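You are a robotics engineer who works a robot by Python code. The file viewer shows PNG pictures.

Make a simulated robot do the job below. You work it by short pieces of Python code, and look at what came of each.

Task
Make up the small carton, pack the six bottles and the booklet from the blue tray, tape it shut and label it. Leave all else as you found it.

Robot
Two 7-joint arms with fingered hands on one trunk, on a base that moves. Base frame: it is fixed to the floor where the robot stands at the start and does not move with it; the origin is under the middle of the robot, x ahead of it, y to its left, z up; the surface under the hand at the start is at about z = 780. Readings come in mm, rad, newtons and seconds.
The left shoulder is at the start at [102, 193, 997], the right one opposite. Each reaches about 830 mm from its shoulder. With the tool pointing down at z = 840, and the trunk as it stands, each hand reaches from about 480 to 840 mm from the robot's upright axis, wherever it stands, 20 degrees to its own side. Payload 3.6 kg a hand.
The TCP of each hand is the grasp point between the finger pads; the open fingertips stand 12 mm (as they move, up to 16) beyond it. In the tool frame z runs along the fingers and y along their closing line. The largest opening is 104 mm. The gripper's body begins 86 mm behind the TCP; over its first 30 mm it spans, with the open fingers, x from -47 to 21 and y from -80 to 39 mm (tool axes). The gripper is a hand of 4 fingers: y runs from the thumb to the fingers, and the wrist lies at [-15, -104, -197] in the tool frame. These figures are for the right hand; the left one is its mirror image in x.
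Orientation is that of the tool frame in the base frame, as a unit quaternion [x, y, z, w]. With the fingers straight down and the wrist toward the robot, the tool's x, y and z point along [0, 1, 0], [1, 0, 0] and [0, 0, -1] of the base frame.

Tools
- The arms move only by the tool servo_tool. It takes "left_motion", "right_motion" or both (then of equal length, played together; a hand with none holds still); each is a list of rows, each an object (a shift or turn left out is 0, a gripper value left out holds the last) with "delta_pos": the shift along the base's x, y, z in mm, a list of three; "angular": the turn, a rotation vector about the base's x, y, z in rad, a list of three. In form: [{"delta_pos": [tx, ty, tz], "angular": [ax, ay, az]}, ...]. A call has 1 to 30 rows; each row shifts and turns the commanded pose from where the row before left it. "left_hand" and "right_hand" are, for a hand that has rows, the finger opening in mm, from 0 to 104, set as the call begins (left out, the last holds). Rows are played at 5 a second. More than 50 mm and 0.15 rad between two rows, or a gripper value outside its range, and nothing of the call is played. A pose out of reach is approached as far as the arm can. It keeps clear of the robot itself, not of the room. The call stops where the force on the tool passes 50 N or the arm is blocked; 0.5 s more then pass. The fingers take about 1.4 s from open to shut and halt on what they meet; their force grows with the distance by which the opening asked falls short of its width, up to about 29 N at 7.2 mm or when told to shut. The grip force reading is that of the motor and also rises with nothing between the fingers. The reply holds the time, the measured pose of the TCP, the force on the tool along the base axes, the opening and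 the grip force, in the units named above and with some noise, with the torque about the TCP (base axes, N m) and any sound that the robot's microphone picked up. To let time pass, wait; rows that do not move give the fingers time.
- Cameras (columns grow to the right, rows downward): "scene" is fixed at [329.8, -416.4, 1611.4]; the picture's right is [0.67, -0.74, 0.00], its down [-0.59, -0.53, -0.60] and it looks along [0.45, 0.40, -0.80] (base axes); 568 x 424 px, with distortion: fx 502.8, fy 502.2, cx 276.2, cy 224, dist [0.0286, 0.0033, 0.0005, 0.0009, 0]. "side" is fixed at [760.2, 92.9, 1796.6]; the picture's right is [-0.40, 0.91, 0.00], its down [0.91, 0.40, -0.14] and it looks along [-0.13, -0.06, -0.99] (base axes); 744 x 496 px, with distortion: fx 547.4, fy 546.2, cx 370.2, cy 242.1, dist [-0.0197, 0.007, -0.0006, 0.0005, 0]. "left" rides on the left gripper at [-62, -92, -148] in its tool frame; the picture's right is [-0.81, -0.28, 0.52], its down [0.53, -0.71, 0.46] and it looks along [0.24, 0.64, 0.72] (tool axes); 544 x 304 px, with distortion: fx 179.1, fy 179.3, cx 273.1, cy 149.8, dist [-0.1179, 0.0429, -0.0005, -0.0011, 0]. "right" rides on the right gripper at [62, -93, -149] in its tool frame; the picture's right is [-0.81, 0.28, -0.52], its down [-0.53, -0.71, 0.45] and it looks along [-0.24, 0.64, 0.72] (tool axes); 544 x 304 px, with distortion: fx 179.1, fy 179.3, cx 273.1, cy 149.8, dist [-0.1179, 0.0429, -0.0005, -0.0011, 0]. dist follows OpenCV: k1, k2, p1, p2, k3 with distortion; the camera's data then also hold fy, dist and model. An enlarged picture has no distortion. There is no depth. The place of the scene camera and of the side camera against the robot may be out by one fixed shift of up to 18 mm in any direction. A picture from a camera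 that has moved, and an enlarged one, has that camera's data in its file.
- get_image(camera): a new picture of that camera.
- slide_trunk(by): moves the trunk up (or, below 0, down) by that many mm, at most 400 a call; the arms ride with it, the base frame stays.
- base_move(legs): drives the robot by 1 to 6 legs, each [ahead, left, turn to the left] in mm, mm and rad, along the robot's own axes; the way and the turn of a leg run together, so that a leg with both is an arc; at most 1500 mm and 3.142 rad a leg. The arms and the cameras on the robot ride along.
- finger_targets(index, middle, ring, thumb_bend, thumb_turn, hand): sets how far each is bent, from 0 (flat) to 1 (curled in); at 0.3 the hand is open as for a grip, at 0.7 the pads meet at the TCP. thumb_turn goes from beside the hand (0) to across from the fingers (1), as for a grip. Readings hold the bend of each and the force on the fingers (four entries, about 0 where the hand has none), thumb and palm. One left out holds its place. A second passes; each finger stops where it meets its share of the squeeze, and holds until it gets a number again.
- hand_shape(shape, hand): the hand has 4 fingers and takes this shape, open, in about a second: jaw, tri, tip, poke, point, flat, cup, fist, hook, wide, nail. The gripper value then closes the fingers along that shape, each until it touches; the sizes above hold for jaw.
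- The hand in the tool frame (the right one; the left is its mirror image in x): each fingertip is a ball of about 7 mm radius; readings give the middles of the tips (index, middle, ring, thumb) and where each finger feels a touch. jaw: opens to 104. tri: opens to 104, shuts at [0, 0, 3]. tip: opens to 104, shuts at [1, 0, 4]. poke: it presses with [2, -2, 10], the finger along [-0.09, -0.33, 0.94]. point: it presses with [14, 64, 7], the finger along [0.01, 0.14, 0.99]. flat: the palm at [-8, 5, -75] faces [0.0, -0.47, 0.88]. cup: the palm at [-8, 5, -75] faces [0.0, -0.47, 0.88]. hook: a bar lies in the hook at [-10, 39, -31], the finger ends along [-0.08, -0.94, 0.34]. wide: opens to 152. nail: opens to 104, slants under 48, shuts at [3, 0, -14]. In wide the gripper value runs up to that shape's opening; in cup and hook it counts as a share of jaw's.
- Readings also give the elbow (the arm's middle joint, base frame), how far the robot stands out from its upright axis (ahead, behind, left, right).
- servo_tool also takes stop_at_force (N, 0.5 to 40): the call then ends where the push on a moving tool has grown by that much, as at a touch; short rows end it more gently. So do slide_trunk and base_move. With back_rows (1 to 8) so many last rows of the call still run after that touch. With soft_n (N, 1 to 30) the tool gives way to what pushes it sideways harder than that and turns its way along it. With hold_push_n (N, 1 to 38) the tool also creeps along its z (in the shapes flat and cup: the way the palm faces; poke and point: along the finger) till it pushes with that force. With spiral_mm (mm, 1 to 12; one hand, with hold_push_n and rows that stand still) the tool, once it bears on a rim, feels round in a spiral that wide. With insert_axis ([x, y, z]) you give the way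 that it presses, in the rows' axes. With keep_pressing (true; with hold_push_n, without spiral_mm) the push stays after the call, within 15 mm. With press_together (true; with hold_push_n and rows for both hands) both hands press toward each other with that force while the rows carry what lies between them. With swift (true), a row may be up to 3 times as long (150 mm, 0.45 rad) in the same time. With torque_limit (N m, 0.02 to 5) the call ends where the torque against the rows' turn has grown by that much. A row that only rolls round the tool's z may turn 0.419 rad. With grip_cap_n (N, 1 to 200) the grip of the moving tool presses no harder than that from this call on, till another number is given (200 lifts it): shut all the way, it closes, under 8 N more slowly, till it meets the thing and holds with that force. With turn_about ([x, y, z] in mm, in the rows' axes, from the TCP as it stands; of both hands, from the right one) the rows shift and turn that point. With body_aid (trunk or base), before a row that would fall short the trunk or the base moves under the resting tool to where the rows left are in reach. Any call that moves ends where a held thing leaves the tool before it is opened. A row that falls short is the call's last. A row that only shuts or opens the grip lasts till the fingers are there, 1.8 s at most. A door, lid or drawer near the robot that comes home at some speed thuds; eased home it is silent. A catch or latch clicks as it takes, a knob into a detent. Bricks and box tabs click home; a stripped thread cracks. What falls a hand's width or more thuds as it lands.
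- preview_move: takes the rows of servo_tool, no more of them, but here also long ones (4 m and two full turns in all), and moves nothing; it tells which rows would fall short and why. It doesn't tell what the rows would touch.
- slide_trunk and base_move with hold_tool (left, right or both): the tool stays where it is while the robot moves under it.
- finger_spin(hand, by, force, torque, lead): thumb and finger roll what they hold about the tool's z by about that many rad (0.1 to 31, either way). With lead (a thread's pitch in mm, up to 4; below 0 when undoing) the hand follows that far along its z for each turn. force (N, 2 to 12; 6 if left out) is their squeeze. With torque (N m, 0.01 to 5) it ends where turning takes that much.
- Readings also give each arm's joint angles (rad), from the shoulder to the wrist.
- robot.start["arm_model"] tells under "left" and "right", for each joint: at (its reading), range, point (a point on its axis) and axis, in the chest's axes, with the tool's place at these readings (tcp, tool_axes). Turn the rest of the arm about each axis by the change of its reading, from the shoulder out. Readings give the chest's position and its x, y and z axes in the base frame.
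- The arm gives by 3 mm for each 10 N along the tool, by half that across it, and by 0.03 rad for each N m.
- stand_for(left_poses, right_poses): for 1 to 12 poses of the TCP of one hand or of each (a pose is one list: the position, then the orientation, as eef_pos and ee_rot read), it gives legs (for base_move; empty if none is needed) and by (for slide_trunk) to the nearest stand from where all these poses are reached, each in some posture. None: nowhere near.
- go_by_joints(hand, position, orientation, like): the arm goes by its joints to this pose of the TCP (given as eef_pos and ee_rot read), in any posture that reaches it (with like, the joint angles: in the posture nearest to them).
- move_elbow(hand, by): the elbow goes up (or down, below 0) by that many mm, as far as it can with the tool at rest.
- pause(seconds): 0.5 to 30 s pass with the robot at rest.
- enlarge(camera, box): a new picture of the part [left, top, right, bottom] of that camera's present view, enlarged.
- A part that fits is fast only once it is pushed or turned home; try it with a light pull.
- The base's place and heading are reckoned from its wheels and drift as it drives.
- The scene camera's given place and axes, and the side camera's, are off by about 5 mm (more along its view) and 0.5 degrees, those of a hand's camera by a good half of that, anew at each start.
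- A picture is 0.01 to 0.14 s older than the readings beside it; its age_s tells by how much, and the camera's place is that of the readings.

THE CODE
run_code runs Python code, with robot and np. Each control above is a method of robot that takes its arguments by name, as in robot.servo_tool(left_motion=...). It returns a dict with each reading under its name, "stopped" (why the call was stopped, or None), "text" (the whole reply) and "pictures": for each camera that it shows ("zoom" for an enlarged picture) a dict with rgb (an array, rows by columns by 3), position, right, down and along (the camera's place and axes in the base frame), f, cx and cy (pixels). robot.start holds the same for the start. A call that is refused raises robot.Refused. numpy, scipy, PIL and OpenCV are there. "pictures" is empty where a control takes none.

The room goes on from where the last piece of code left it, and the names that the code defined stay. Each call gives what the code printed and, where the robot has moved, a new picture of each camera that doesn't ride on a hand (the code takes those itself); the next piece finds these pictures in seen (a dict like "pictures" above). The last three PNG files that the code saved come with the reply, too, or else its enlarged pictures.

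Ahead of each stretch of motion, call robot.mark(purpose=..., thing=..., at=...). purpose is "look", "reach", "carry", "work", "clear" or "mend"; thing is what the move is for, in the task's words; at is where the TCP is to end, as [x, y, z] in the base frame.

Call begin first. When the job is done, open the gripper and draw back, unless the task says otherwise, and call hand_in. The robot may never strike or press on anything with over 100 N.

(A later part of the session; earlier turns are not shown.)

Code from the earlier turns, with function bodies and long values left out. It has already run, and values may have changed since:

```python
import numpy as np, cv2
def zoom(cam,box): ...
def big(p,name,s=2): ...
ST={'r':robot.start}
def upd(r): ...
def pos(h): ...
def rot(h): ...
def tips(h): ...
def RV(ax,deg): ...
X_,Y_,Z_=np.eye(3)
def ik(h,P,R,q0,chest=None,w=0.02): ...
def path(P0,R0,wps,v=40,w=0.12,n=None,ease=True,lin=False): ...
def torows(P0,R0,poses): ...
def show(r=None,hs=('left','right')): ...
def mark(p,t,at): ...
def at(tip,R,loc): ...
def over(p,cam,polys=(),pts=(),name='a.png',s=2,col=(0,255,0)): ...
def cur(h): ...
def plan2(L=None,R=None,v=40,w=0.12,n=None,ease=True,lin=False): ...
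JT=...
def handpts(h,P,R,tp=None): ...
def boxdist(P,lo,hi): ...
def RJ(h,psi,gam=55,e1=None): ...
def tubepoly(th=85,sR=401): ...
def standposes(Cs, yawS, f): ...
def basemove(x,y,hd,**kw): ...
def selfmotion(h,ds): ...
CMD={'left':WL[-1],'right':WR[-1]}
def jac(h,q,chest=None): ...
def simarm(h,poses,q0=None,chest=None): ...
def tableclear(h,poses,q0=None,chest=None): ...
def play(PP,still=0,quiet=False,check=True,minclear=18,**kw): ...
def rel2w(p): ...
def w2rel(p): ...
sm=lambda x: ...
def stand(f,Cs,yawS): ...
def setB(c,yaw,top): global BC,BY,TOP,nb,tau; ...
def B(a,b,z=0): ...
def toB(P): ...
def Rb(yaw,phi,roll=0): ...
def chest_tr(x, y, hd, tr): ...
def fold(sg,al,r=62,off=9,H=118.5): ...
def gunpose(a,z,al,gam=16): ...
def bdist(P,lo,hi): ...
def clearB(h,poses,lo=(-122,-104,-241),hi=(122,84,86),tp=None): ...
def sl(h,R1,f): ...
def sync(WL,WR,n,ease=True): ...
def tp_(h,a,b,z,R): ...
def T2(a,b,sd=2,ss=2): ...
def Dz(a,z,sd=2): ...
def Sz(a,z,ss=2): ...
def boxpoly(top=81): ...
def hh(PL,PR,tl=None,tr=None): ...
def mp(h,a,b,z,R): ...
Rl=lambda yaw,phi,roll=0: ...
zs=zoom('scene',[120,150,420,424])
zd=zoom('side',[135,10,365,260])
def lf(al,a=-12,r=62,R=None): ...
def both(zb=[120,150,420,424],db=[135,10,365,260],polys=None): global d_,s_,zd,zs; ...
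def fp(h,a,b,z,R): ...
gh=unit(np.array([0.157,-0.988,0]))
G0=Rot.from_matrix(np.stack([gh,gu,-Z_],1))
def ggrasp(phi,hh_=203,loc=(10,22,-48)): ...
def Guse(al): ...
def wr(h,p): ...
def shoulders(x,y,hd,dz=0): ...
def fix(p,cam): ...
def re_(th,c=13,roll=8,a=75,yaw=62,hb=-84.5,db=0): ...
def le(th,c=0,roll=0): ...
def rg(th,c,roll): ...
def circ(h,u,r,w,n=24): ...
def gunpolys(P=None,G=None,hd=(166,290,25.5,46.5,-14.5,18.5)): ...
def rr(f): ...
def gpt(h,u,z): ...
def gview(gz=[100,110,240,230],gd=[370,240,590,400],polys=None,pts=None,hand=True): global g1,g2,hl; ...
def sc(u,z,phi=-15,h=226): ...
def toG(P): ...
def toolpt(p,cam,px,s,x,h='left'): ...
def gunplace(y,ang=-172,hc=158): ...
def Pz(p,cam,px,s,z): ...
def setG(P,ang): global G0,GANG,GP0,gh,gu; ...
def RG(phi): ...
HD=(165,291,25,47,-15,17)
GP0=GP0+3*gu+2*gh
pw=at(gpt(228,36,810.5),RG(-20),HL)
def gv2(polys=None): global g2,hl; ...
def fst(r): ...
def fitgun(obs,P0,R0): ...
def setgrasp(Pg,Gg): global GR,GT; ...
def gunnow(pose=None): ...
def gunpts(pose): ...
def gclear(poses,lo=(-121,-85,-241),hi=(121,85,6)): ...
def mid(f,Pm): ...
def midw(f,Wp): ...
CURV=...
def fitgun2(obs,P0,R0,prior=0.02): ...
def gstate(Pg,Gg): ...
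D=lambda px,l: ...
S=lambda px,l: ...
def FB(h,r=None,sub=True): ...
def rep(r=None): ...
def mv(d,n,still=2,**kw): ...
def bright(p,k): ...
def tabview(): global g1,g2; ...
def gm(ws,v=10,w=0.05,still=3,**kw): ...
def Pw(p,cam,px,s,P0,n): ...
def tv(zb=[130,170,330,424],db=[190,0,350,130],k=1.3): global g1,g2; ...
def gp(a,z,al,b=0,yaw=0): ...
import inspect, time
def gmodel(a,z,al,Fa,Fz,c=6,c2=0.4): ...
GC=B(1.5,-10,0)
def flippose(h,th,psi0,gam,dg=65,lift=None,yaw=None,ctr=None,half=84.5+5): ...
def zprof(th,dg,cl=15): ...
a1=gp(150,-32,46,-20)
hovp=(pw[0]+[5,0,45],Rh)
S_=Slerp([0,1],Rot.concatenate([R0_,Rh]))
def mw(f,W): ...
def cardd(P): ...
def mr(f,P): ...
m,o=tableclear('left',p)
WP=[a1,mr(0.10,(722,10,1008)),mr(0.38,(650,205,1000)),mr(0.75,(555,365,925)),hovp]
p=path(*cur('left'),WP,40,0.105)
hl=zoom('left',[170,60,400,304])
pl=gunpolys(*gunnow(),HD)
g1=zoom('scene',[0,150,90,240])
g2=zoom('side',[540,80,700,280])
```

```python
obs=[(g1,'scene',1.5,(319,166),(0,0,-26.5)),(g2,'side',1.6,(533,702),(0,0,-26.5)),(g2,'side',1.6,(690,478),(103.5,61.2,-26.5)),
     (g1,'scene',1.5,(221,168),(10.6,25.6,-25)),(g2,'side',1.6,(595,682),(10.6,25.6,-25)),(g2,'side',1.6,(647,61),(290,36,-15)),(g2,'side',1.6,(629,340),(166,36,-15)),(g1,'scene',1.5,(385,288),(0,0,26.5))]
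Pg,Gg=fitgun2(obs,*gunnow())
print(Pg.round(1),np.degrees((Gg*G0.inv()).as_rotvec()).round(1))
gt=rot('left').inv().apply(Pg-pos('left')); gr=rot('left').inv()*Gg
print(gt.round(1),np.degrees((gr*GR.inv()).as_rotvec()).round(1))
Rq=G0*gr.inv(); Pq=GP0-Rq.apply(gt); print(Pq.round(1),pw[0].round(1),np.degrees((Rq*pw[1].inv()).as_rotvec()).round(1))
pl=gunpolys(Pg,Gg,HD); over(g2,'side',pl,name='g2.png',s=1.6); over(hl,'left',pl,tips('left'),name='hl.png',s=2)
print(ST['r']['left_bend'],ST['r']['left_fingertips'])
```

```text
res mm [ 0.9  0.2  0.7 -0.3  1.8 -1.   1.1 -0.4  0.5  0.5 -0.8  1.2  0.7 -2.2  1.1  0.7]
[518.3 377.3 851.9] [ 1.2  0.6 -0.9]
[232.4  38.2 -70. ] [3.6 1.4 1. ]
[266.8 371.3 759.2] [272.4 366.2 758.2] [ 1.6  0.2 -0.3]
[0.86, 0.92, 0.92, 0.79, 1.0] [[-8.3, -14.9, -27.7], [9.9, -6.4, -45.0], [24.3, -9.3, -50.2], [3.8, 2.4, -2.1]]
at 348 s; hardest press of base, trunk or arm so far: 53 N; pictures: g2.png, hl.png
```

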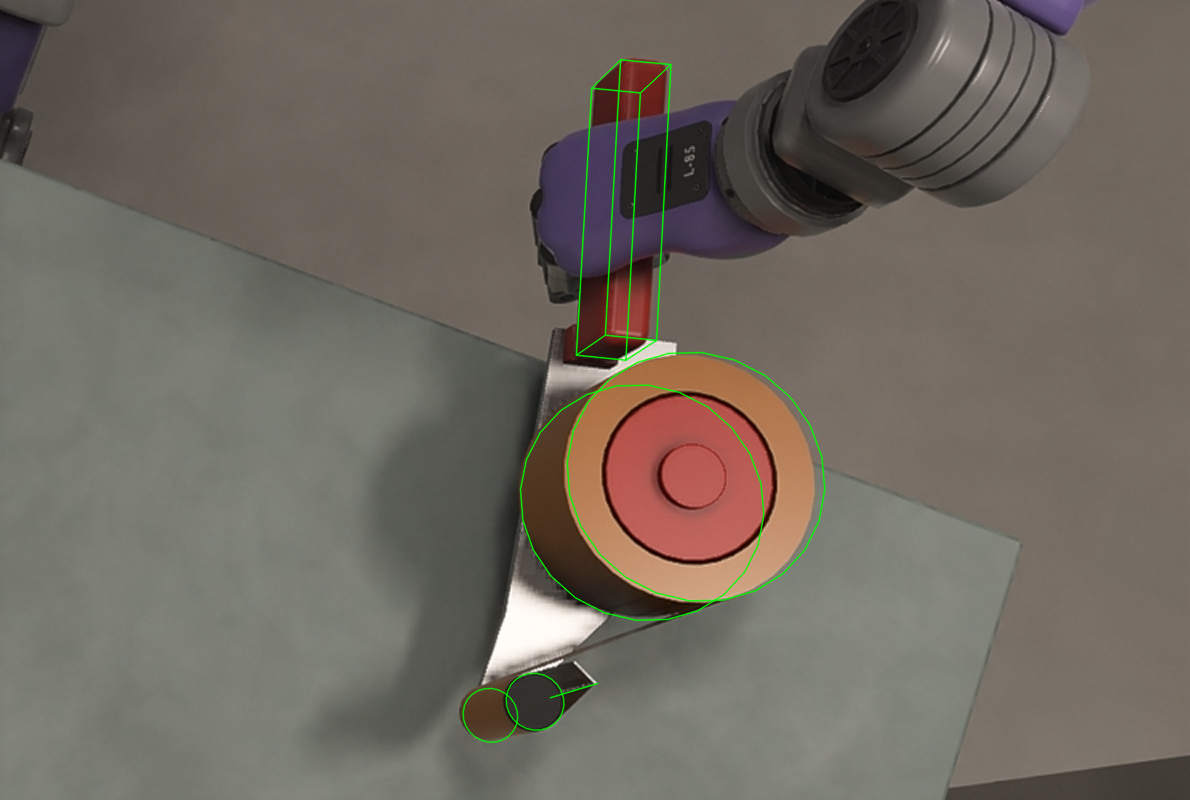

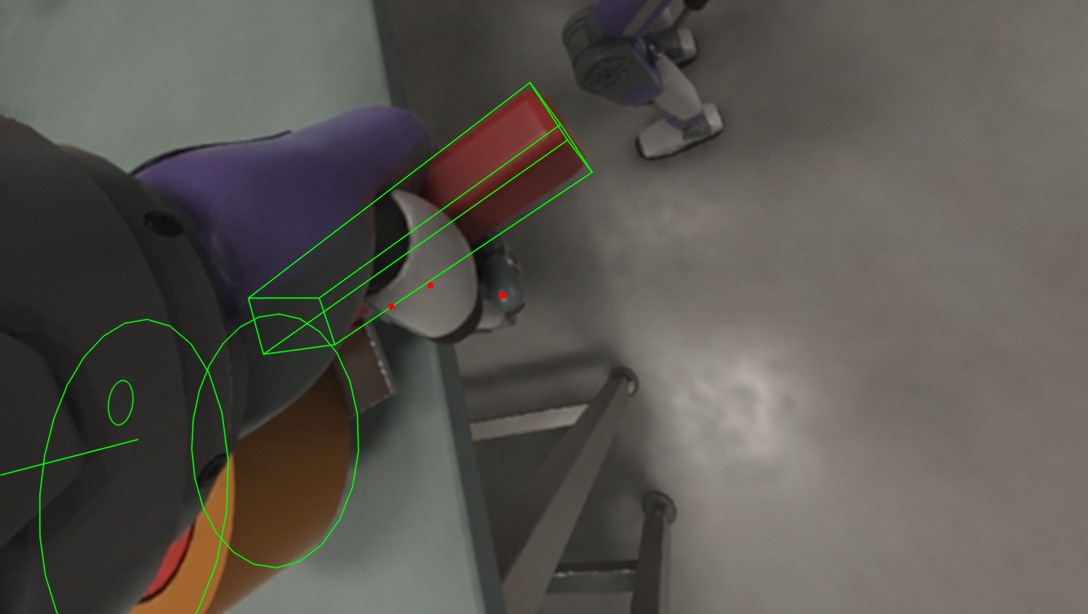

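```python
Pq2=Pq-4*gh
mark('carry','set the tape gun down at the table edge',Pq2)
p=path(*cur('left'),[(Pq2+[0,0,7],Rq),(Pq2+[0,0,-1],Rq)],10,0.05,lin=True)
r=play({'left':p},still=3); CMD['left']=p[-1]
print(r['left_mean force'],r['left_wrist_torque'])
```

```text
t 350.6 stopped: None
l pos [268.5 373.7 757.3] F [-0.1 -0.2 -3.3] T [-0.06, 0.36, 0.03] gap 18.9 grip 41.7 ff [18.5, 19.9, 18.1, 0.0, 17.4, 9.3]
   left_mean force [-0.1, 0.1, -3.87]
   left_touch [[-7.4, 19.3, -49.1], [7.1, -4.6, -42.1], [30.8, 20.7, -50.3], [-5.5, -12.7, -69.2]]
   right_mean force [0.19, -0.7, 12.66]
   right_touch [[11.7, 94.3, -20.1], [-11.2, 105.7, -14.6], [-32.2, 96.2, -19.1], None]
[-0.1, 0.1, -3.87] [-0.06, 0.36, 0.03]
at 351 s; hardest press of base, trunk or arm so far: 53 N; pictures: scene, side
```

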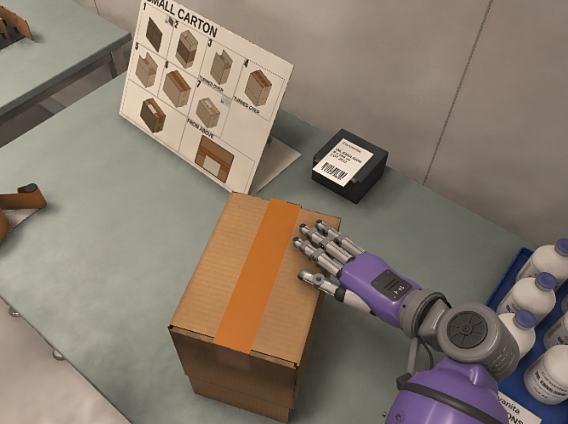

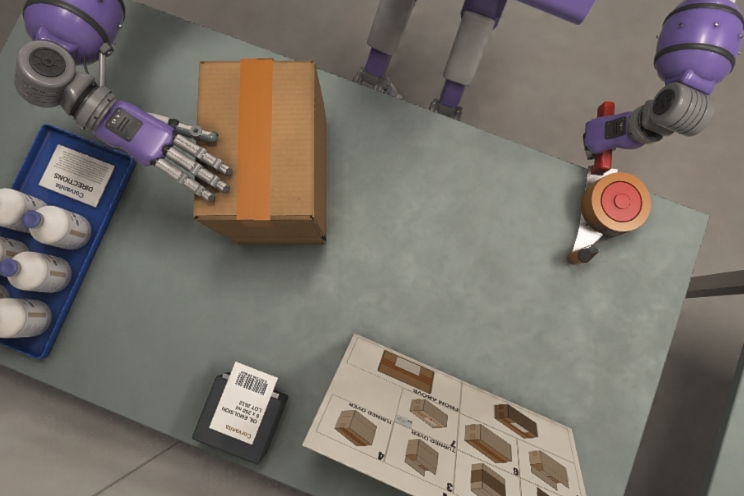

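```python
p=path(*cur('left'),[(Pq2+[0,0,-5],Rq)],3,0.05,lin=True)
r=play({'left':p},still=3); CMD['left']=p[-1]
print(r['left_mean force'],r['left_wrist_torque'])
```

```text
t 351.7 stopped: None
l pos [269.1 375.  753.9] F [-0.2 -1.5  0.1] T [0.03, 0.21, -0.06] gap 19.2 grip 42.0 ff [16.8, 21.6, 17.4, 0.0, 16.7, 10.9]
   left_mean force [-0.12, -0.59, 0.14]
   left_touch [[-7.0, 19.8, -50.0], [7.4, -4.9, -42.2], [31.5, 20.9, -49.7], [-6.3, -13.5, -69.7]]
   right_mean force [0.01, -0.08, 12.81]
   right_touch [[11.9, 94.2, -20.2], [-11.7, 103.8, -15.3], [-32.7, 94.9, -19.3], None]
[-0.12, -0.59, 0.14] [0.03, 0.21, -0.06]
at 352 s; hardest press of base, trunk or arm so far: 53 N; pictures: scene, side
```

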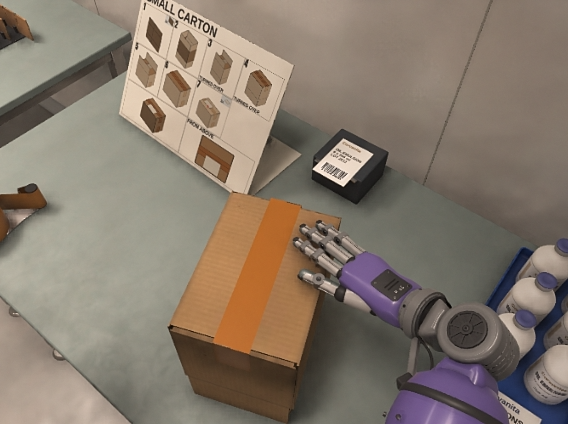

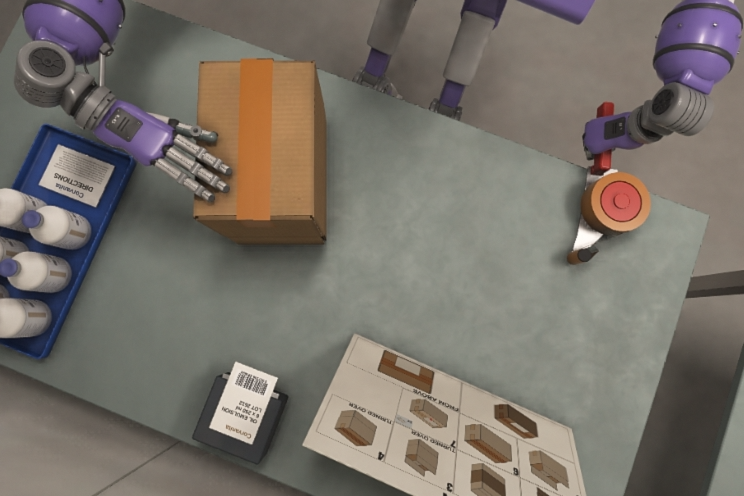

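```python
mark('clear','let go of the tape gun',pos('left'))
r=upd(robot.servo_tool(left_motion=[{'delta_pos':[0,0,0]}],left_hand=104)); show(r,('left',)); print(r['left_bend'],r['left_fingertips'],r.get('heard'))
g1=zoom('scene',[0,150,90,240]); big(bright(g1,1.4),'g1.png',1.5)
g2=zoom('side',[540,80,700,280]); big(bright(g2,1.1),'g2.png',1.6)
```

```text
t 352.4 stopped: None
l pos [269.1 375.5 753.4] F [-1.8 -0.7  4. ] T [0.2, -0.13, -0.06] gap 22.2 grip 0.0 ff [5.0, 9.5, 11.8, 0.1, 5.5, 9.8]
   left_mean force [-1.0, -1.66, 2.4]
   left_touch [[-7.1, 20.9, -49.6], [8.8, -3.1, -40.4], [24.3, 0.2, -40.7], [-5.7, -13.7, -71.5]]
   right_mean force [0.5, -0.09, 13.75]
   right_touch [[12.0, 94.1, -18.9], [-10.5, 103.9, -15.1], [-33.2, 94.6, -19.6], None]
[0.85, 0.92, 0.92, 0.76, 1.0] [[-8.2, -12.8, -27.5], [9.6, -7.4, -44.7], [23.7, -8.5, -49.2], [6.6, 1.3, -1.6]] None
at 353 s; hardest press of base, trunk or arm so far: 53 N; pictures: scene, side, g1.png, g2.png
```

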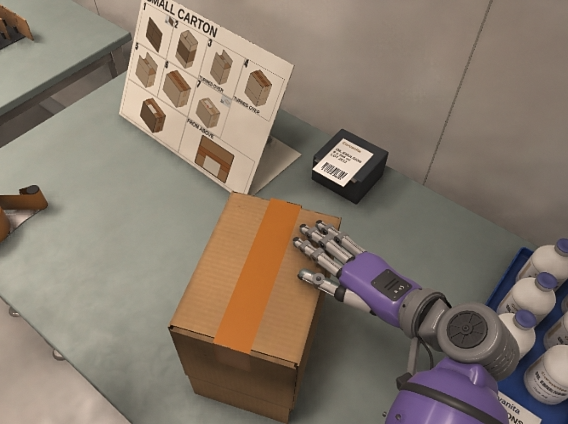

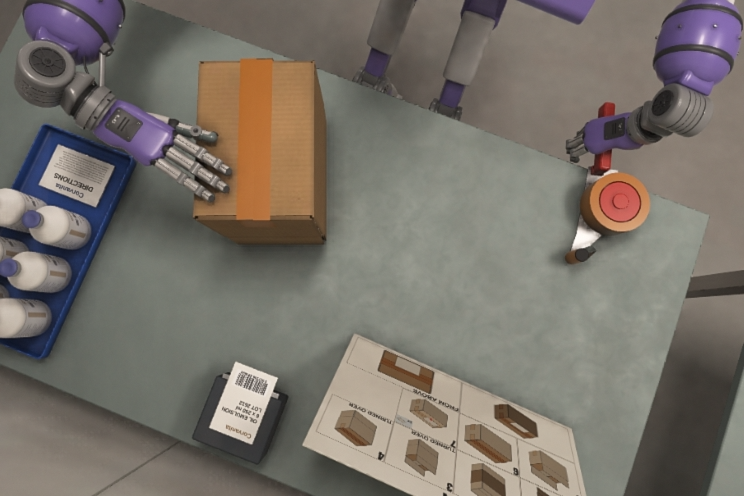

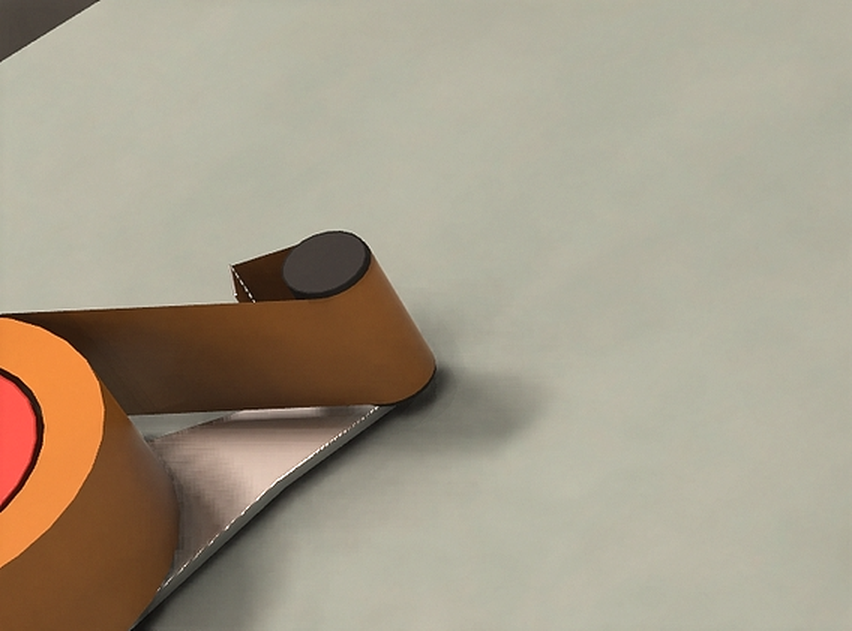

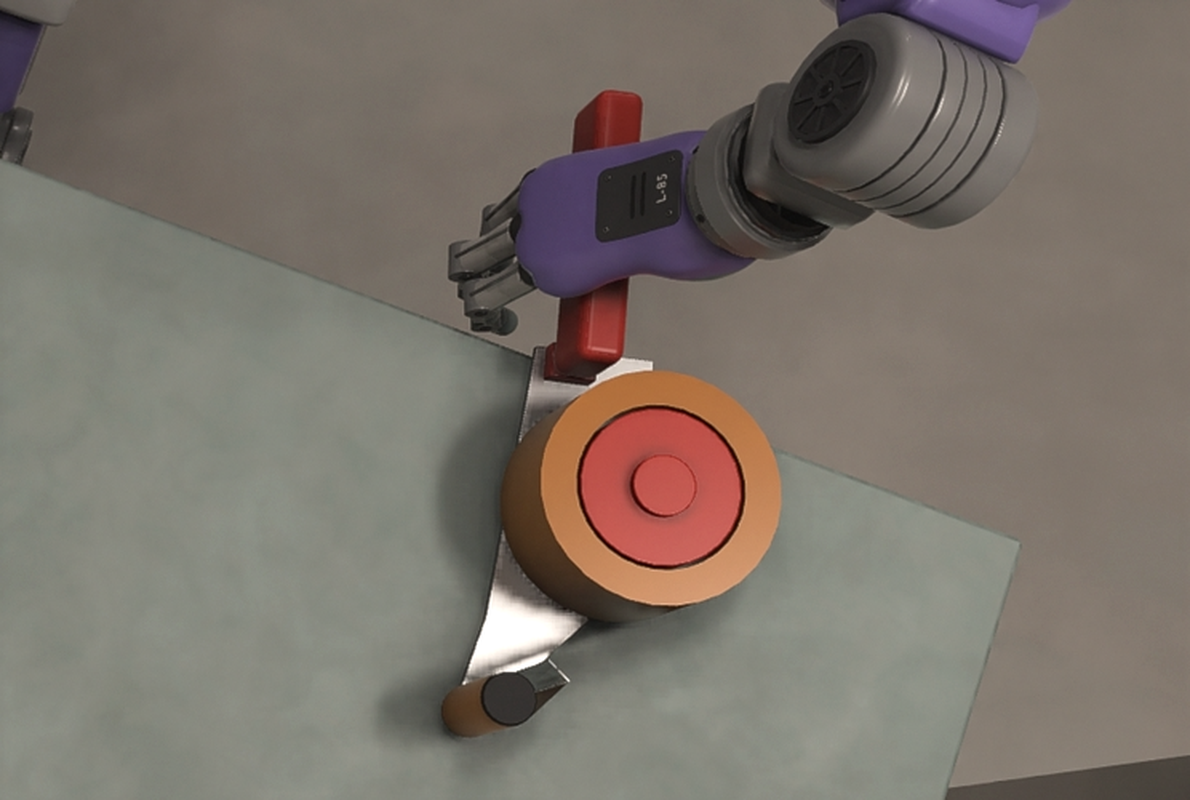

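```python
def ikpath(h,poses,q0,chest):
    out=[];q=np.array(q0,float)
    for P,R in poses:
        q,e,a,pts=ik(h,P,R,q,chest); out.append((q,pts,e+a*3))
    return out
def tclr(o):
    m=1e9
    for q,pts,e in o:
        for a,b in((pts[1],pts[3]),(pts[3],pts[5])):
            for f in np.linspace(0,1,7):
                p=a+f*(b-a); m=min(m,np.hypot(max(0,352-0.04*p[1]-p[0]),max(0,p[2]-780))-58)
    return m
def flipz(ths,dg,cl=18):
    z=np.array([zprof(t,dg) for t in ths]); 
    hull=np.interp(ths,[0,15,35,130,165,180],[z[0],zprof(35,dg)+cl-8,zprof(35,dg)+cl,zprof(125,dg)+cl+15,zprof(165,dg)+cl,z[-1]])
    return np.maximum(z,hull)
import itertools
t0=time.time()
ths=np.linspace(0,180,10); dg=80; zz=flipz(ths,dg); print(zz.round())
for d,tr in((420,160),(480,160),(420,60),(480,60)):
    bp=GC[:2]-d*tau[:2]; ch=chest_tr(bp[0],bp[1],BY,tr)
    for gam,psi0 in itertools.product((60,75,90),(50,65)):
        poses=[flippose('right',t,psi0,gam,lift=z) for t,z in zip(ths,zz)]
        s=f'd{d} tr{tr} g{gam} p{psi0}'
        for q0 in([1.3,0.8,-0.6,1.5,2.0,-1.2,-1.2],[1.2,0.5,0,1.6,0,1,1]):
            o=ikpath('right',poses,q0,ch); Q=np.array([x[0] for x in o])
            s+=f' | err {max(x[2] for x in o):.0f} clr {tclr(o):.0f} q5 {Q[:,4].min():.1f}..{Q[:,4].max():.1f} q6 {Q[:,5].min():.1f}..{Q[:,5].max():.1f} q7 {Q[0,6]:.1f}>{Q[-1,6]:.1f}'
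        print(s)
print(time.time()-t0)
```

```text
[ 946.  996. 1000.  991.  981.  971.  962.  943.  914.  860.]
d420 tr160 g60 p50 | err 0 clr 26 q5 1.1..2.3 q6 -1.9..-0.4 q7 -0.9>1.8 | err 0 clr 45 q5 0.2..2.4 q6 -1.9..0.2 q7 1.2>1.8
d420 tr160 g60 p65 | err 0 clr 17 q5 1.1..2.2 q6 -1.8..-0.7 q7 -1.2>1.7 | err 0 clr 50 q5 0.0..2.2 q6 -1.8..0.5 q7 1.1>1.7
d420 tr160 g75 p50 | err 0 clr 27 q5 1.4..2.4 q6 -1.7..0.0 q7 -0.9>2.1 | err 0 clr 52 q5 0.2..2.3 q6 -1.7..0.6 q7 1.4>2.1
d420 tr160 g75 p65 | err 0 clr 13 q5 1.5..2.4 q6 -1.5..0.0 q7 -1.2>1.9 | err 0 clr 29 q5 0.0..2.2 q6 -1.5..0.8 q7 1.3>1.9
d420 tr160 g90 p50 | err 0 clr 18 q5 1.7..2.4 q6 -1.4..-0.1 q7 -0.9>2.3 | err 0 clr 18 q5 0.1..2.2 q6 -1.4..0.9 q7 1.6>2.3
d420 tr160 g90 p65 | err 0 clr 7 q5 1.7..2.5 q6 -1.3..-0.1 q7 -1.2>2.2 | err 0 clr 6 q5 -0.0..2.1 q6 -1.3..1.1 q7 1.5>2.2
d480 tr160 g60 p50 | err 11 clr 34 q5 1.1..2.9 q6 -2.0..-0.4 q7 -0.9>1.5 | err 11 clr 53 q5 0.2..2.9 q6 -2.0..0.2 q7 1.3>1.5
d480 tr160 g60 p65 | err 0 clr 18 q5 1.1..2.2 q6 -1.9..-0.7 q7 -1.2>1.5 | err 0 clr 50 q5 0.0..2.2 q6 -1.9..0.5 q7 1.1>1.5
d480 tr160 g75 p50 | err 0 clr 26 q5 1.7..2.3 q6 -1.8..-0.1 q7 -0.9>1.9 | err 0 clr 52 q5 0.1..2.3 q6 -1.8..0.6 q7 1.5>1.9
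d480 tr160 g75 p65 | err 0 clr 15 q5 1.6..2.4 q6 -1.7..-0.3 q7 -1.2>1.9 | err 0 clr 29 q5 -0.0..2.3 q6 -1.6..0.8 q7 1.4>1.8
d480 tr160 g90 p50 | err 0 clr 18 q5 1.8..2.4 q6 -1.5..-0.3 q7 -0.9>2.3 | err 49 clr 18 q5 0.0..2.5 q6 -1.4..0.9 q7 1.7>2.1
d480 tr160 g90 p65 | err 0 clr 7 q5 1.7..2.5 q6 -1.4..-0.4 q7 -1.2>2.2 | err 54 clr 6 q5 -0.1..2.5 q6 -1.1..1.1 q7 1.6>1.9
d420 tr60 g60 p50 | err 25 clr -53 q5 1.3..2.5 q6 -1.8..-0.7 q7 -0.1>2.1 | err 205 clr 42 q5 0.3..1.1 q6 -0.1..1.0 q7 1.3>3.0
d420 tr60 g60 p65 | err 24 clr -57 q5 1.3..2.3 q6 -1.8..-0.5 q7 -0.9>2.0 | err 24 clr 13 q5 0.1..2.3 q6 -1.7..0.2 q7 1.2>1.9
d420 tr60 g75 p50 | err 0 clr -38 q5 1.4..2.3 q6 -1.7..-0.5 q7 -0.6>2.3 | err 0 clr 52 q5 0.3..2.8 q6 -1.4..0.4 q7 1.4>1.9
d420 tr60 g75 p65 | err 0 clr -58 q5 2.3..2.8 q6 -1.2..0.1 q7 -0.9>1.7 | err 0 clr 27 q5 0.1..2.2 q6 -1.6..0.6 q7 1.3>2.2
d420 tr60 g90 p50 | err 0 clr -58 q5 1.7..2.4 q6 -1.4..0.0 q7 -0.7>2.5 | err 0 clr 18 q5 0.2..2.3 q6 -1.4..0.7 q7 1.6>2.6
d420 tr60 g90 p65 | err 0 clr -58 q5 1.5..2.4 q6 -1.4..-0.1 q7 -0.9>2.5 | err 0 clr 6 q5 0.1..2.1 q6 -1.3..0.8 q7 1.5>2.4
d480 tr60 g60 p50 | err 0 clr -58 q5 1.1..2.5 q6 -2.0..-0.7 q7 -0.1>1.9 | err 0 clr 43 q5 0.3..2.5 q6 -2.0..0.0 q7 1.3>1.9
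d480 tr60 g60 p65 | err 0 clr -58 q5 1.1..2.3 q6 -1.9..-0.4 q7 -0.9>1.8 | err 0 clr 10 q5 0.1..2.4 q6 -1.8..0.2 q7 1.2>1.8
d480 tr60 g75 p50 | err 0 clr -37 q5 1.4..2.4 q6 -1.7..-0.1 q7 -0.6>2.2 | err 0 clr 50 q5 0.3..2.4 q6 -1.7..0.4 q7 1.5>2.2
d480 tr60 g75 p65 | err 0 clr -58 q5 1.5..2.3 q6 -1.6..-0.0 q7 -0.9>2.1 | err 0 clr 20 q5 0.1..2.3 q6 -1.6..0.6 q7 1.4>2.1
d480 tr60 g90 p50 | err 0 clr -58 q5 1.7..2.4 q6 -1.5..-0.2 q7 -0.7>2.5 | err 0 clr 18 q5 0.1..2.5 q6 -1.4..0.7 q7 1.7>2.4
d480 tr60 g90 p65 | err 0 clr -58 q5 1.7..2.4 q6 -1.4..-0.2 q7 -0.9>2.4 | err 0 clr 6 q5 0.0..2.2 q6 -1.4..0.9 q7 1.6>2.4
23.82263422012329
at 353 s; hardest press of base, trunk or arm so far: 53 N; pictures: none, as the robot has not moved
```

```python
NB=np.r_[GC[:2]-450*tau[:2],0]; print(NB)
def rel(pose,nbp=NB,hd=BY):
    b=ST['r']['robot x, y, heading']; Rr=RV(Z_,np.degrees(b[2])-hd)
    return (Rr.apply(pose[0]-nbp)+[b[0],b[1],0],Rr*pose[1])
print(ST['r']['left_joint angles'],ST['r']['right_joint angles'])
gam,psi0,dg=75,55,80
ths=np.linspace(0,180,13); zz=flipz(ths,dg)
CMD.pop('left',None)
Pl,Rl=cur('left'); Pr_,Rr_=cur('right')
preL=rel(flippose('left',0,psi0,gam,lift=zz[0]+25,half=140)); preR=rel(flippose('right',0,psi0,gam,lift=1130,half=150))
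print(preL[0],preR[0],np.degrees((preL[1]*Rl.inv()).magnitude()),np.degrees((preR[1]*Rr_.inv()).magnitude()))
upL=(Pl-95*Rl.apply(Z_),Rl)
WL=[upL,(np.array([370,290,960.]),sl('left',preL[1],0.35)),preL]
WR=[(Pr_+[0,0,35],Rr_),preR]
pL=path(Pl,Rl,WL,45,0.13); pR=path(Pr_,Rr_,WR,45,0.13,n=len(pL)); print(len(pL))
for h,p in(('left',pL),('right',pR)):
    fl=[rel(flippose(h,t,psi0,gam,lift=z)) for t,z in zip(ths,zz)]
    seq=p[::2]+[p[-1]]+fl
    print(h,robot.preview_move(**{h+'_motion':torows(*cur(h),seq)})['text'])
    o=simarm(h,p+[x for a,b in zip([p[-1]]+fl[:-1],fl) for x in path(*a,[b],30,0.1,ease=False)])
    for x in o[::4]: print('  ',x[0].round(1),x[1][3].round(),x[1][5].round(),round(x[2]))
```

```text
[ 180.6 -351.2    0. ]
[-0.536, 0.613, 0.82, 2.218, 1.243, -1.456, -1.417] [1.415, 0.922, -0.646, 1.41, 2.112, -1.367, -1.155]
[572.2  97.6 970.9] [ 572.2 -198.2 1130.4] 105.87068535887603 68.41797120180489
18
left every row is in reach
left fingertips at the last pose, as now bent (base frame): [[544.0, 41.0, 808.0], [530.0, 45.0, 817.0], [518.0, 53.0, 824.0], [608.0, 44.0, 907.0]]
   [-0.6  0.6  0.9  2.3  1.3 -1.5 -1.4] [  -9.  342. 1016.] [275. 393. 998.] 0
   [-0.5  0.8  1.2  2.3  1.9 -1.7 -1. ] [  35.  384. 1027.] [ 309.  405. 1118.] 0
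   [-0.3  0.9  1.   2.1  2.2 -1.5 -0.9] [  89.  412. 1026.] [ 365.  444. 1105.] 0
   [-0.   1.   0.6  2.   2.5 -1.1 -0.9] [127. 406. 992.] [ 416.  413. 1018.] 0
   [ 0.4  0.6  0.1  1.9  2.5 -0.9 -1.1] [186. 333. 898.] [474. 308. 918.] 0
   [ 0.4  0.6 -0.1  2.   2.5 -0.7 -1. ] [196. 310. 883.] [476. 241. 906.] 0
   [ 0.5  1.  -0.3  2.2  2.5 -0.2 -0.5] [218. 394. 962.] [463. 241. 979.] 0
   [ 0.9  1.3 -0.7  2.2  2.6 -0.  -0.2] [ 254.  437. 1057.] [ 463.  241. 1017.] 0
   [ 2.1  1.3 -2.   2.2  2.7 -0.   0.1] [ 290.  441. 1140.] [ 476.  241. 1044.] 0
   [ 2.6  1.2 -2.5  2.2  2.8 -0.1  0.5] [ 322.  424. 1198.] [ 501.  241. 1064.] 0
   [ 2.7  1.1 -2.6  2.   2.8 -0.4  0.9] [ 347.  408. 1218.] [ 535.  241. 1074.] 0
   [ 2.6  1.  -2.5  1.9  2.8 -0.7  1.1] [ 374.  389. 1220.] [ 573.  241. 1070.] 0
   [ 2.4  0.9 -2.4  1.7  2.8 -0.9  1.3] [ 401.  374. 1189.] [ 611.  241. 1040.] 0
   [ 2.1  0.8 -2.2  1.5  2.8 -1.2  1.5] [ 425.  355. 1141.] [644. 241. 992.] 0
right every row is in reach
right fingertips at the last pose, as now bent (base frame): [[532.0, -158.0, 771.0], [507.0, -159.0, 776.0], [496.0, -170.0, 795.0], [583.0, -173.0, 782.0]]
   [ 1.5  0.9 -0.7  1.4  2.1 -1.4 -1.1] [ 369. -481. 1045.] [ 646. -434. 1115.] 0
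   [ 1.4  1.  -0.6  1.4  2.3 -1.3 -1. ] [ 360. -489. 1050.] [ 633. -457. 1141.] 0
   [ 1.3  1.  -0.4  1.6  2.5 -1.1 -0.9] [ 329. -503. 1039.] [ 600. -462. 1133.] 0
   [ 1.   1.1 -0.2  1.8  2.7 -0.8 -0.8] [ 284. -515. 1023.] [ 551. -443. 1109.] 0
   [ 0.6  1.  -0.   2.1  2.8 -0.5 -0.9] [ 235. -506.  983.] [ 489. -399. 1071.] 0
   [ 0.5  0.8 -0.1  2.1  2.7 -0.5 -1. ] [ 216. -466.  929.] [ 482. -366.  987.] 0
   [ 0.4  0.6 -0.2  1.9  2.6 -0.7 -1.3] [ 203. -409.  882.] [ 482. -332.  882.] 0
   [ 0.5  0.9 -0.3  2.1  2.7 -0.3 -0.8] [ 221. -486.  953.] [ 465. -332.  968.] 0
   [ 0.8  1.2 -0.7  2.2  2.8 -0.  -0.5] [ 252. -529. 1037.] [ 462. -332. 1008.] 0
   [ 1.9  1.3 -1.8  2.2  2.8  0.  -0.1] [ 289. -540. 1121.] [ 472. -332. 1038.] 0
   [ 2.6  1.2 -2.4  2.2  2.8 -0.1  0.4] [ 321. -525. 1188.] [ 494. -332. 1060.] 0
   [ 2.7  1.  -2.6  2.1  2.8 -0.3  0.7] [ 347. -505. 1221.] [ 526. -332. 1072.] 0
   [ 2.6  1.  -2.5  1.9  2.8 -0.6  1. ] [ 372. -488. 1224.] [ 563. -332. 1073.] 0
   [ 2.4  0.9 -2.4  1.8  2.8 -0.8  1.3] [ 398. -474. 1199.] [ 601. -332. 1050.] 0
   [ 2.2  0.8 -2.2  1.5  2.8 -1.1  1.5] [ 422. -456. 1154.] [ 637. -332. 1005.] 0
   [ 1.9  0.7 -2.   1.2  2.8 -1.4  1.6] [ 441. -423. 1084.] [ 664. -332.  924.] 0
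at 354 s; hardest press of base, trunk or arm so far: 53 N; pictures: scene, side
```

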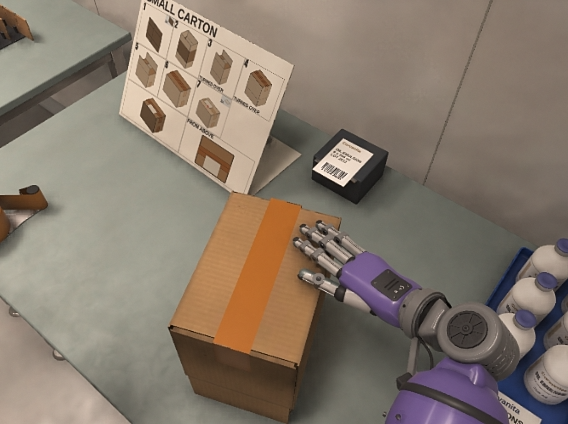

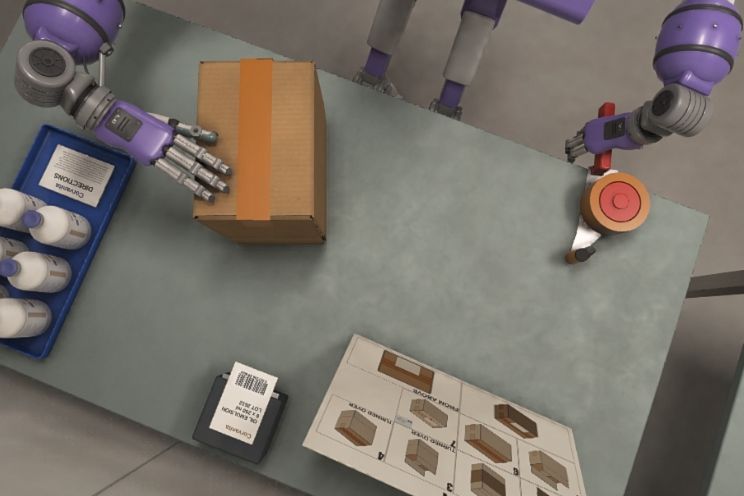

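```python
preL=rel(flippose('left',0,psi0,gam,lift=1060,half=150))
WL=[upL,(np.array([380,290,985.]),sl('left',preL[1],0.35)),preL]
pL=path(Pl,Rl,WL,45,0.13); pR=path(Pr_,Rr_,WR,45,0.13,n=len(pL))
print([round(min(bdist(q,(-121,-95,-241),(122,75,6))-8 for q in (P+R.apply(np.array(ST['r']['right_fingertips']))))) for P,R in pR])
print(clearB('left',pL,lo=(-121,-95,-241),hi=(122,75,6)))
mark('clear','draw back from the tape gun and the carton',preL[0])
r=play({'left':pL,'right':pR}); print(r['left_elbow'],r['right_elbow'],r['left_joint angles'],r['right_joint angles'])
```

```text
[-1, 24, 44, 61, 77, 93, 106, 119, 130, 139, 148, 154, 159, 162, 164, 163, 161, 160]
[443, 427, 412, 399, 387, 374, 361, 347, 332, 313, 293, 274, 256, 236, 217, 197, 176, 166]
t 357.8 stopped: None
l pos [ 574.9  104.6 1059.3] F [ 0.5  0.1 -0.3] T [0.0, 0.03, 0.0] gap 104.0 grip 0.0 ff [0.1, 0.1, 0.1, 0.1, 0.1, 0.1]
r pos [ 573.9 -198.5 1129.5] F [ 0.2 -0.3 -1.4] T [0.01, 0.0, -0.01] gap 0.0 grip 0.1 ff [0.1, 0.1, 0.0, 0.0, 0.1, 0.1]
   left off by [ 2.7 -3.  -1.1] 0.4 deg
[213.0, 341.9, 903.8] [237.0, -475.0, 942.9] [0.471, 0.682, 0.119, 2.053, 2.461, -0.686, -0.768] [0.592, 0.836, 0.093, 2.159, 2.433, -0.522, -0.546]
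at 358 s; hardest press of base, trunk or arm so far: 53 N; pictures: scene, side
```

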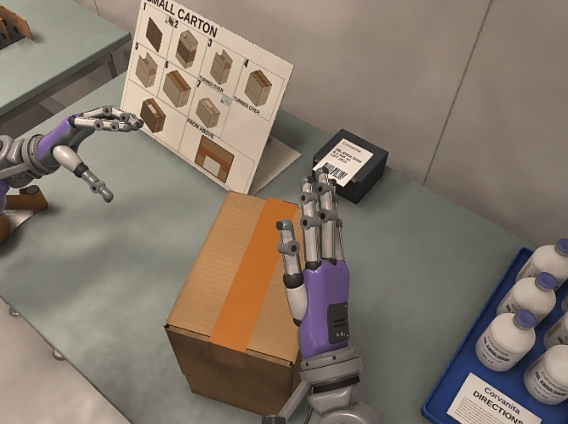

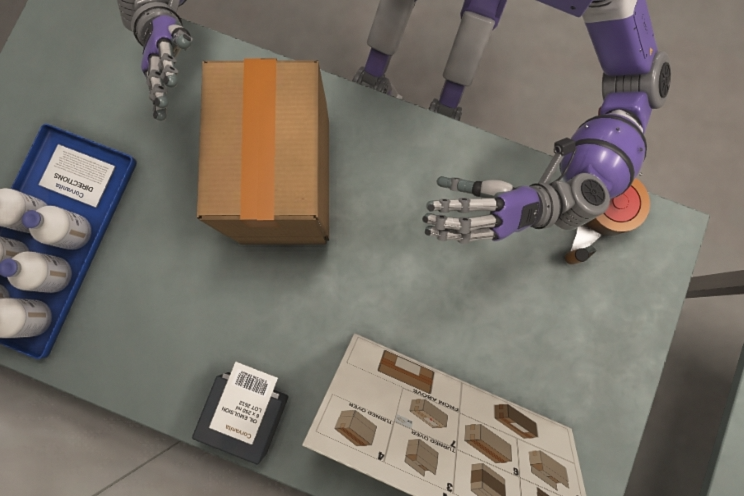

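```python
mark('reach','carton, to turn it over',flippose('right',0,psi0,gam,lift=1130,half=150)[0])
r=upd(robot.hand_shape(shape='jaw',hand='right'))
r=basemove(NB[0]-5,NB[1]+2,BY)
print(r['chest position'],r['stands out'])
both([100,150,420,424],[120,10,420,280])
```

```text
t 362.0 stopped: None
l pos [ 520.2  -25.9 1059.2] F [-1.  -0.5 -0.1] T [-0.01, -0.02, 0.0] gap 104.0 grip 0.1 ff [0.0, 0.0, 0.0, 0.1, 0.0, 0.0]
r pos [ 649.5 -298.7 1130.2] F [ 0.1 -0.9  0.2] T [-0.04, -0.01, 0.02] gap 96.3 grip 0.0 ff [0.0, 0.0, 0.1, 0.0, 0.0, 0.1]
base [175.1, -358.1, 0.446] [93.8, 36.3, 904.7] [465.4, -695.2, 939.8]
[226.4, -335.7, 1154.4] [521.0, 265.0, 463.0, 503.0]
at 363 s; hardest press of base, trunk or arm so far: 53 N; pictures: scene, side, zs.png, zd.png
```

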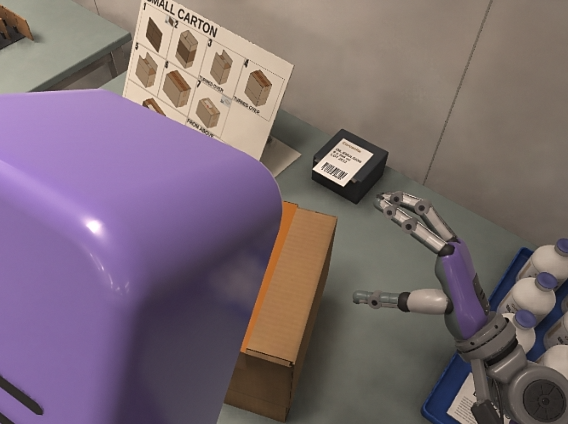

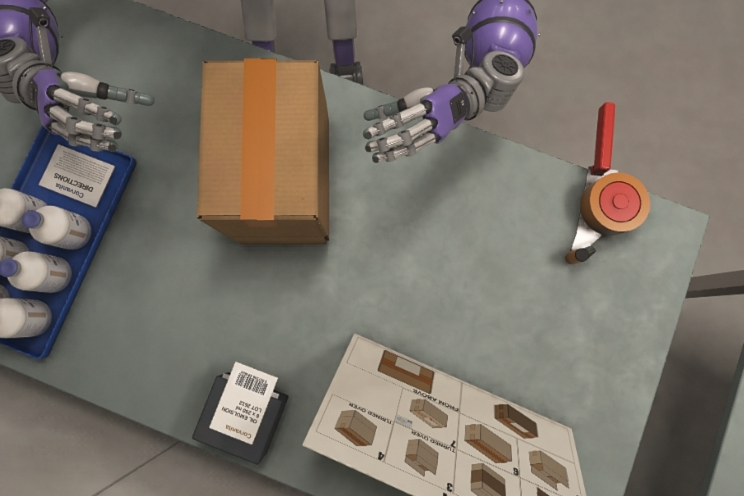

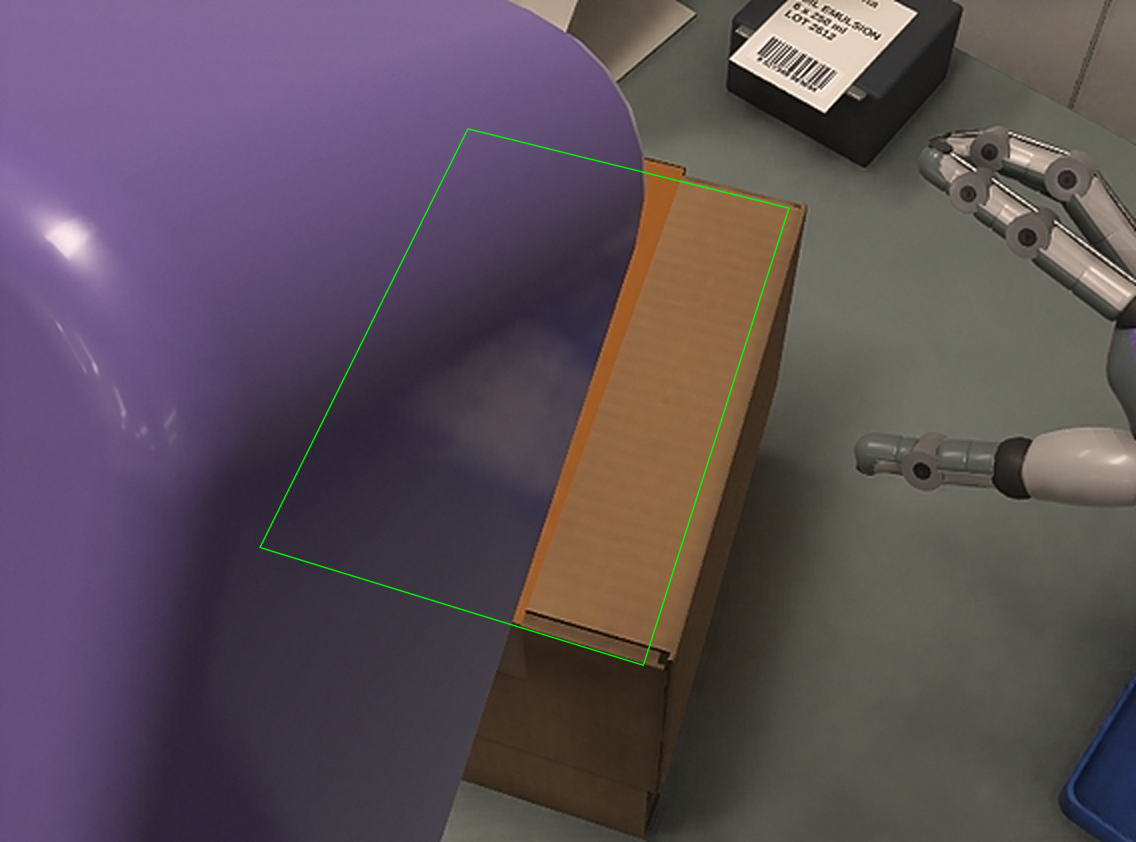

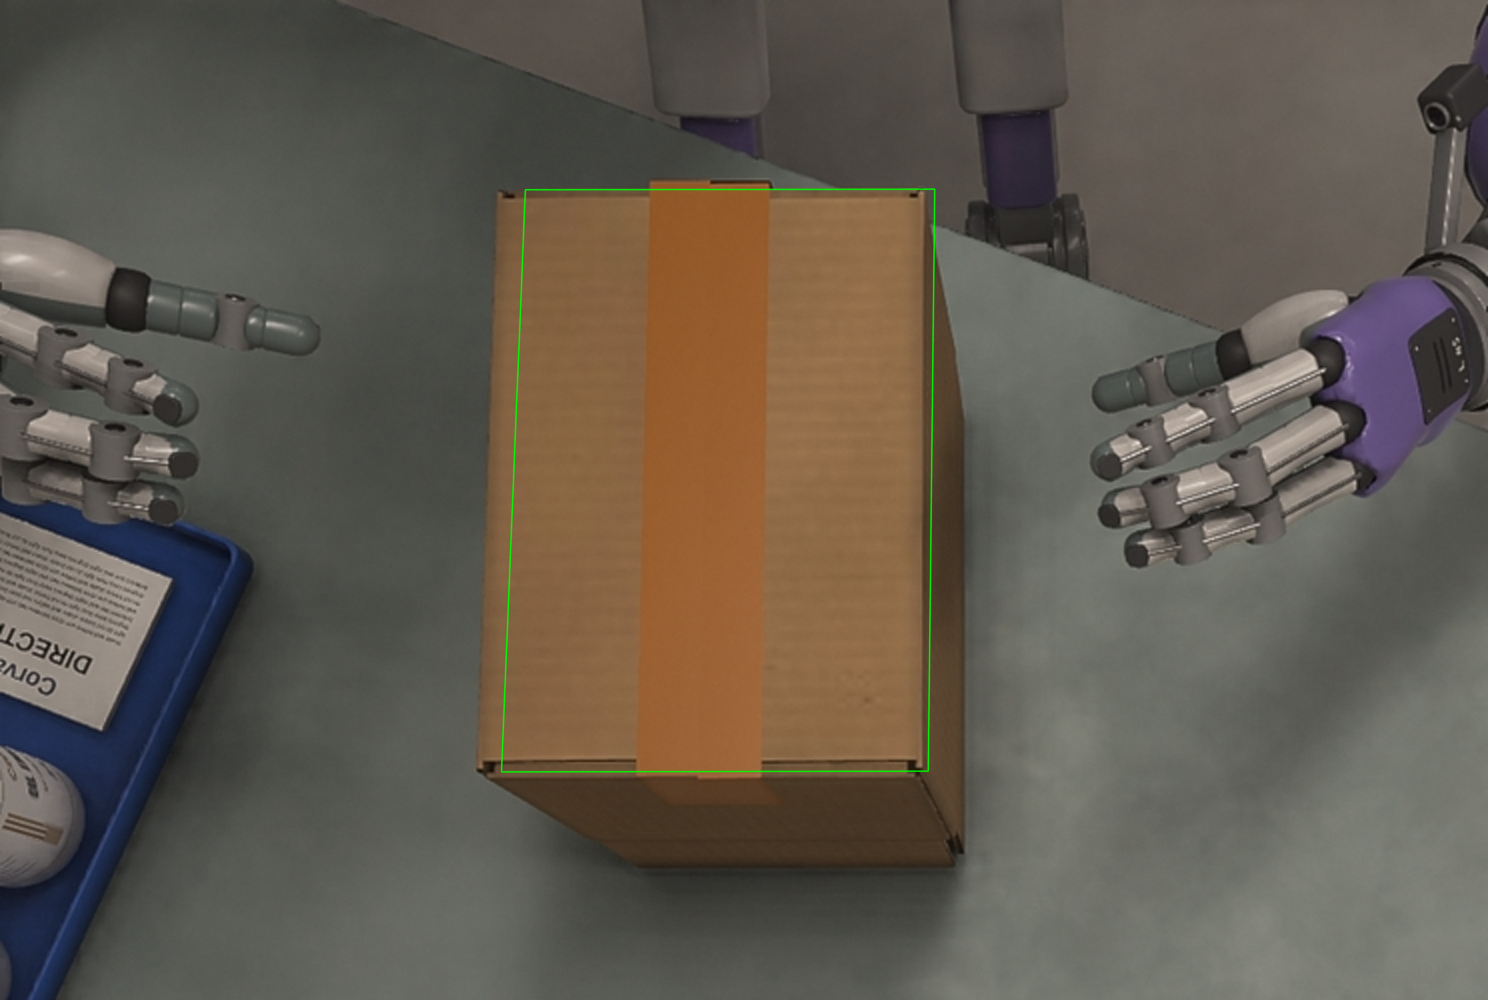

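```python
r=ST['r']; print(r['right_fingertips'],r['left_fingertips'])
TR=pos('right')+rot('right').apply(JT['right']); TL=tips('left')
over(zd,'side',[],list(TR)+list(TL),name='zd.png',s=2); over(zs,'scene',[],list(TR),name='zs.png',s=2)
for px,P in zip([(176,403),(178,459),(164,502),(300,334),(1110,459),(1116,508),(1143,549),(1110,391)],list(TR)+list(TL)):
    print((Dz(px,P[2])-P).round(1))
cs=np.array([Dz(p,1022) for p in[(499,191),(923,191),(922,771),(478,770)]]); print([toB(c).round(1) for c in cs], toB(cs.mean(0)))
```

```text
[[6.0, 58.6, 2.6], [-10.5, 59.3, 4.1], [-26.8, 58.6, 0.2], [-0.3, -59.0, 1.3]] [[-6.2, 59.0, 3.0], [11.6, 58.6, 3.8], [27.3, 59.1, -0.4], [0.5, -59.9, 2.0]]
[-3.5  8.5  0. ]
[-2.6  8.6  0. ]
[-4.4  8.1  0. ]
[-2.6  8.6  0. ]
[-1.4  6.7  0. ]
[-0.3  5.   0. ]
[0.1 6.4 0. ]
[-1.   6.3  0. ]
[array([-117.3,  -92. ,    1. ]), array([-117.1,   77.6,    1. ]), array([118.8,  79.9,   1. ]), array([118.1, -90.5,   1. ])] [ 0.6 -6.3  1. ]
at 363 s; hardest press of base, trunk or arm so far: 53 N; pictures: zd.png, zs.png
```

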